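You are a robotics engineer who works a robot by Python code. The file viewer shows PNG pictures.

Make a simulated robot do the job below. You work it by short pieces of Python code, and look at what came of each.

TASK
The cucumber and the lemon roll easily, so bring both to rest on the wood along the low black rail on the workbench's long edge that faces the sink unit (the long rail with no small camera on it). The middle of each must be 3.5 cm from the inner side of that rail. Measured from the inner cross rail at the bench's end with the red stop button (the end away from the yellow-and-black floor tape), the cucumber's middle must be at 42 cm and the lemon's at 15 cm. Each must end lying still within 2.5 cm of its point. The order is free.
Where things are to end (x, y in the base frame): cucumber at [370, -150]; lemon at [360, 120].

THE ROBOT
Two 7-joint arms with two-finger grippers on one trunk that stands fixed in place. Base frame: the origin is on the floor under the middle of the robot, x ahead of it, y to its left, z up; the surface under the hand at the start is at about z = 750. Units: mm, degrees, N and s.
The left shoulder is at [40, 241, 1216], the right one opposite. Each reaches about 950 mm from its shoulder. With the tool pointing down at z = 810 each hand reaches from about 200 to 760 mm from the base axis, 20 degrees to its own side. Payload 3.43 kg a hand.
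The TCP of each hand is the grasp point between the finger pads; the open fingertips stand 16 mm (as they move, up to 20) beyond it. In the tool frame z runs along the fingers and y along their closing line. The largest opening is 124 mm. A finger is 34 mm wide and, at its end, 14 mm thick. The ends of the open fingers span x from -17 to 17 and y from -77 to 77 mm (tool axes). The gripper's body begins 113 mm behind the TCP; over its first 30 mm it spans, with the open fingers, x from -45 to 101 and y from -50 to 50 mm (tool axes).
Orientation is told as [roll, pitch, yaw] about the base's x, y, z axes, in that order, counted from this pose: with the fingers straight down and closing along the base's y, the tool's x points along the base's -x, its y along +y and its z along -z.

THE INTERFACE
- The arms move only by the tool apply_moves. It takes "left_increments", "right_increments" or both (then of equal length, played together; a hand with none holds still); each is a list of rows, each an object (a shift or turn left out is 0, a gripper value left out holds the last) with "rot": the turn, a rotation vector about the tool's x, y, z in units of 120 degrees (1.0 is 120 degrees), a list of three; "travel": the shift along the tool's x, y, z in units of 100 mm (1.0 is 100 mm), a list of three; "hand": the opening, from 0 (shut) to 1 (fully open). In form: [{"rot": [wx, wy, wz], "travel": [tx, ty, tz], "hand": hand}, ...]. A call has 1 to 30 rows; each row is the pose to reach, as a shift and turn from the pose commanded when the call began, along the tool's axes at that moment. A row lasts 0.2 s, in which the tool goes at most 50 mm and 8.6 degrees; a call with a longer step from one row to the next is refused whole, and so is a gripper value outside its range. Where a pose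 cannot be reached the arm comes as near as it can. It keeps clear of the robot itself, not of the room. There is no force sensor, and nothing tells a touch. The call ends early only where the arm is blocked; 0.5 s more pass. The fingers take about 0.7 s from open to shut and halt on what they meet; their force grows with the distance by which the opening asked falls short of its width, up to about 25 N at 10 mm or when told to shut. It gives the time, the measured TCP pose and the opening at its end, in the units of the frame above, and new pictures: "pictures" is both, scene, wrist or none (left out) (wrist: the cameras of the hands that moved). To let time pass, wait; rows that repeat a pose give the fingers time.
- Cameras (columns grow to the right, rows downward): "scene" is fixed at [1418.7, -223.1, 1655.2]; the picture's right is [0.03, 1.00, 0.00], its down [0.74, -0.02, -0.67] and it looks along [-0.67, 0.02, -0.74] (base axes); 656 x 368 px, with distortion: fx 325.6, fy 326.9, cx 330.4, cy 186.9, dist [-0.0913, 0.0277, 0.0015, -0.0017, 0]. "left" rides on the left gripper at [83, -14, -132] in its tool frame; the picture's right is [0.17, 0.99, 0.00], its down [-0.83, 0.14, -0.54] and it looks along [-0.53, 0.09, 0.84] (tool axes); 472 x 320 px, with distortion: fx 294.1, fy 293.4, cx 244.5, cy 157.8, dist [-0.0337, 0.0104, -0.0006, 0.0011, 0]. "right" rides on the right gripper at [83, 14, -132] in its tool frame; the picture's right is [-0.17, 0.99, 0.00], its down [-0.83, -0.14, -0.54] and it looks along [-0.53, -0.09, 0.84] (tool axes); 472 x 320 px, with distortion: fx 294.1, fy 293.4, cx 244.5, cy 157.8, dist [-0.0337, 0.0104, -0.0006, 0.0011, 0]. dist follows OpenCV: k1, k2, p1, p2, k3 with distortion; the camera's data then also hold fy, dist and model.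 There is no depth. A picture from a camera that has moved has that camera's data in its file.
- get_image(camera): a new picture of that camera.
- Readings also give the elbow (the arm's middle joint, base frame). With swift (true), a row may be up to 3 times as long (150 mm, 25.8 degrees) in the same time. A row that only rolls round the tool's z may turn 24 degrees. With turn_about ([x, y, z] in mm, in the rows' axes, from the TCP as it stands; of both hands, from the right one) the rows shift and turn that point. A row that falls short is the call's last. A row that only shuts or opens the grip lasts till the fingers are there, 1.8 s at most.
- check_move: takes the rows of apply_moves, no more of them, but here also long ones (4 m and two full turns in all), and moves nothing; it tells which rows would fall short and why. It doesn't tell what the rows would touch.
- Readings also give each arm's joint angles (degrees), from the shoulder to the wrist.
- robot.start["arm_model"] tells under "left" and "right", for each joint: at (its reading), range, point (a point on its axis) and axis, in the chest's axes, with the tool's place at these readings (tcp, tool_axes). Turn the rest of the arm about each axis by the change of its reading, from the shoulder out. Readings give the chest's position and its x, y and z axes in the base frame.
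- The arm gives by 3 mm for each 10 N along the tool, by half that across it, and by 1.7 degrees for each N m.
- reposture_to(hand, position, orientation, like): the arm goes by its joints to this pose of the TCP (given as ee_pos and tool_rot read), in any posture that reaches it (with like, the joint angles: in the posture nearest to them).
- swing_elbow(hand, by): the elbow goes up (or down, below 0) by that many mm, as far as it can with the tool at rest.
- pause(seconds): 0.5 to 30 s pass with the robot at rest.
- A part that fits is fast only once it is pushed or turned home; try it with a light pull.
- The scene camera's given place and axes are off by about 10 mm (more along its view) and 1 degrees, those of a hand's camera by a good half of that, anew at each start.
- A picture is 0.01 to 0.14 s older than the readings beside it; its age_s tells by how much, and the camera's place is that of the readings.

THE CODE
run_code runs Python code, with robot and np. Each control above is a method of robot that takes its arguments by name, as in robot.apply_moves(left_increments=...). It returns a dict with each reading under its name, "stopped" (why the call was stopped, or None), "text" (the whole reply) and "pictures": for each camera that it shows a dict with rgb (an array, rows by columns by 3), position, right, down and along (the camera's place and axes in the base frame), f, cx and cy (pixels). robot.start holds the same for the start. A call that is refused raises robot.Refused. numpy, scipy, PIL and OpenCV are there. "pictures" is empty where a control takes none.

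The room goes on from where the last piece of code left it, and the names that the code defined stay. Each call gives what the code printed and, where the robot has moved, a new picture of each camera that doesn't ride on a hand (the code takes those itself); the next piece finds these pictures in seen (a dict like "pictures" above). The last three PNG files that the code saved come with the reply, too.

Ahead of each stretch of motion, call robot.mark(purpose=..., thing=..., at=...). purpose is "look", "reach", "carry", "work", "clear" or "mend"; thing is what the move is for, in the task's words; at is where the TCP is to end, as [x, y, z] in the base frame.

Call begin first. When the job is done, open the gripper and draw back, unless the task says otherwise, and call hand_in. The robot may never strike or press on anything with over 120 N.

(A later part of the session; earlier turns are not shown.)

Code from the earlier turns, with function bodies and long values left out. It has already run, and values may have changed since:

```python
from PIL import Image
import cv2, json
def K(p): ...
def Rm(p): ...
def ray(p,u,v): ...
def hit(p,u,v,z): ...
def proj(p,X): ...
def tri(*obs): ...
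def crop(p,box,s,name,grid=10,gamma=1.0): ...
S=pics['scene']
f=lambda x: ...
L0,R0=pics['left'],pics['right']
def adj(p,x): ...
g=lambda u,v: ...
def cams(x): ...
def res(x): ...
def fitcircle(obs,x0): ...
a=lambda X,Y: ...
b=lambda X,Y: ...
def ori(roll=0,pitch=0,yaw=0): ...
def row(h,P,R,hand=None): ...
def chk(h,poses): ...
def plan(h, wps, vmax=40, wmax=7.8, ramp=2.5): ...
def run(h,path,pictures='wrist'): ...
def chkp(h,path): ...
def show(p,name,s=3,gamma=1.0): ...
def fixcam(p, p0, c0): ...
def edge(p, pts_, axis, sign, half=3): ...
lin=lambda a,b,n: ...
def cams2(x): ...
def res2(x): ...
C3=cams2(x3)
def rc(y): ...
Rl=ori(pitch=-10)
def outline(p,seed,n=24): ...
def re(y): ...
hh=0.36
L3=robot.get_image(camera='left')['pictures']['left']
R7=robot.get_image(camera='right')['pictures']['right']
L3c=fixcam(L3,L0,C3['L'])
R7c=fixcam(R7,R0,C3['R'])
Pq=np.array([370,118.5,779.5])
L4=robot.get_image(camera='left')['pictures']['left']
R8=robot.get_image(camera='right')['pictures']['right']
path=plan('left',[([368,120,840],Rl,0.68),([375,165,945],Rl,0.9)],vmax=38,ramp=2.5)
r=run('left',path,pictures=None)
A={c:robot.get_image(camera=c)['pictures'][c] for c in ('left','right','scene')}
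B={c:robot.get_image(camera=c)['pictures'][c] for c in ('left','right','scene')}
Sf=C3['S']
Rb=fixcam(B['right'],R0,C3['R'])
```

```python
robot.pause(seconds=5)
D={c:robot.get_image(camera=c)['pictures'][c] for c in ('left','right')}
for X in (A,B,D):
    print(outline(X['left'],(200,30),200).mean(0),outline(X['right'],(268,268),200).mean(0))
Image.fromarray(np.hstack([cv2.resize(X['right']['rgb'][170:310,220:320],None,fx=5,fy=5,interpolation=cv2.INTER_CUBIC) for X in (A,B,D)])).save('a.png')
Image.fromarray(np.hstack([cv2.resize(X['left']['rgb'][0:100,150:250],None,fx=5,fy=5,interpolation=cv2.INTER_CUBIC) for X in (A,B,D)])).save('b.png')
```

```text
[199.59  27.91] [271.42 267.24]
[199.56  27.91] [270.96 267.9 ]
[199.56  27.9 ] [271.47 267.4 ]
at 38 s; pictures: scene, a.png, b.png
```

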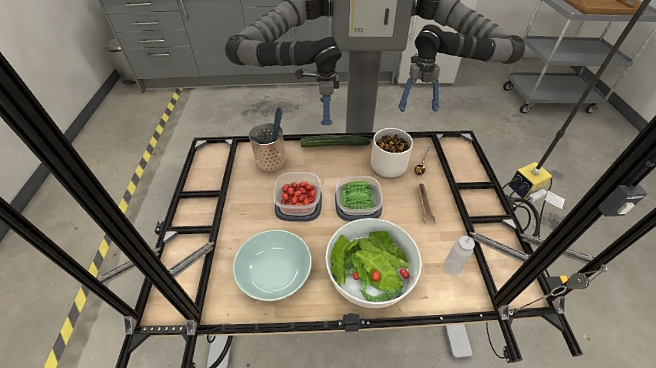

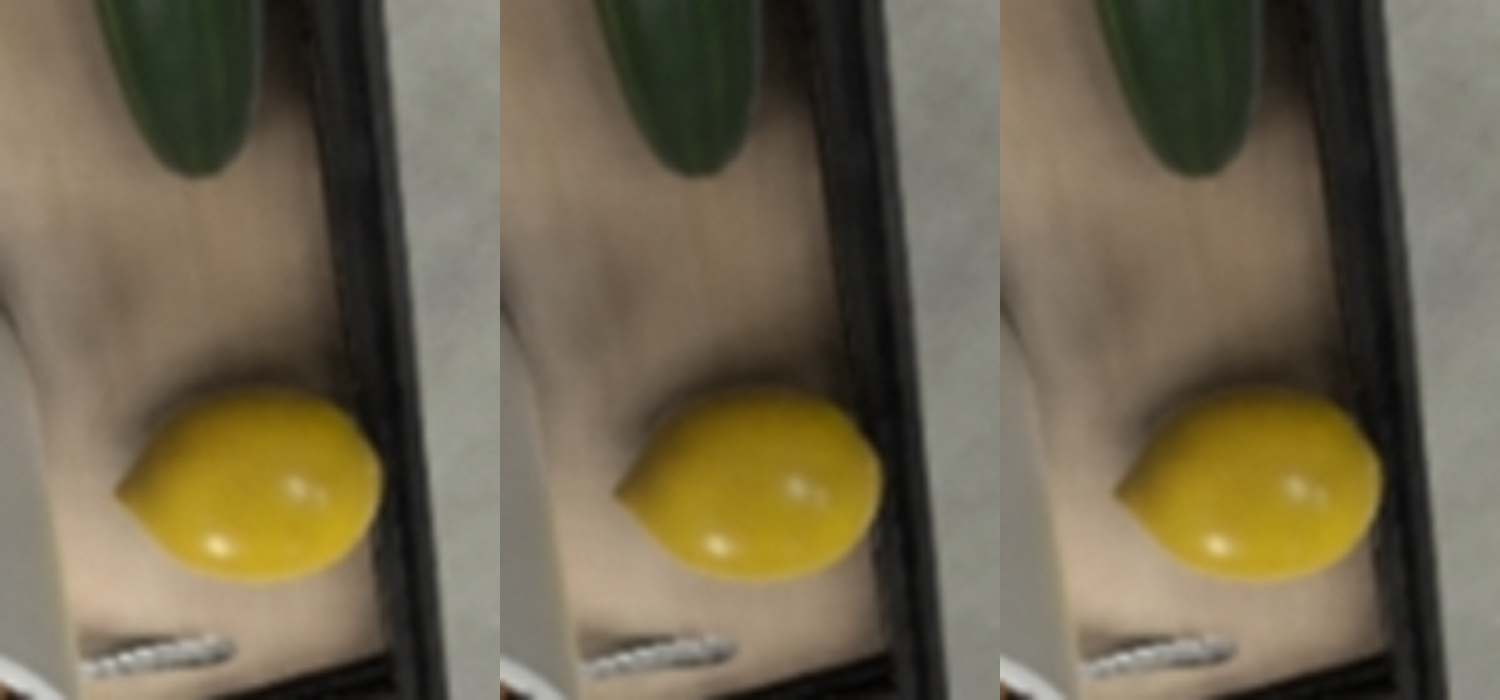

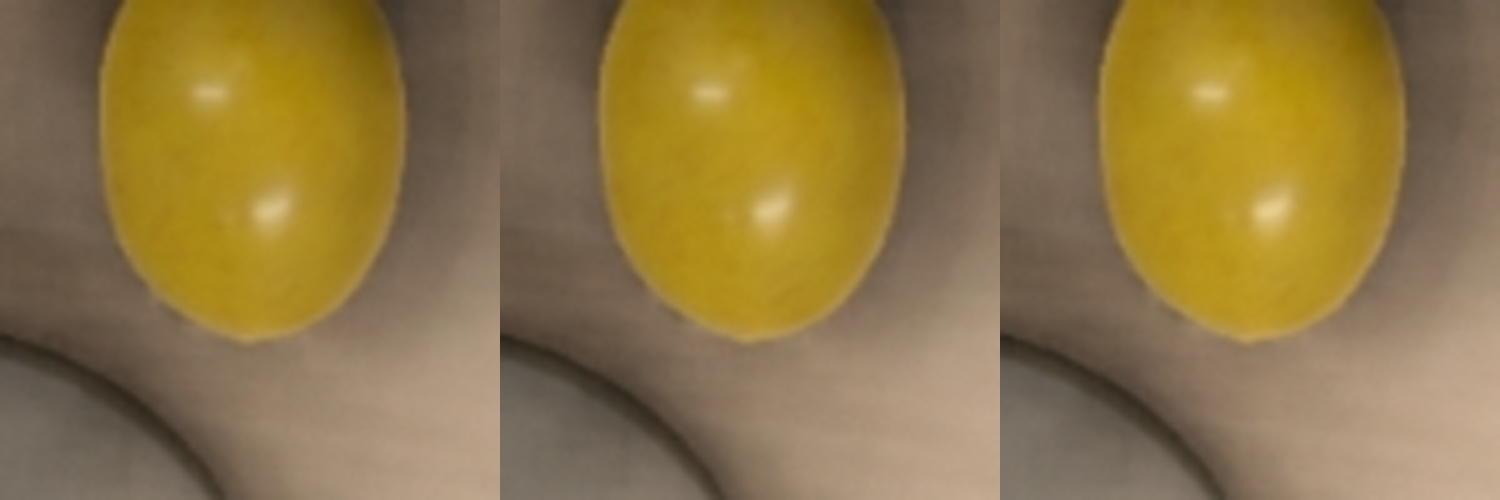

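Request:
hand_in()

```text
Handed in.
```

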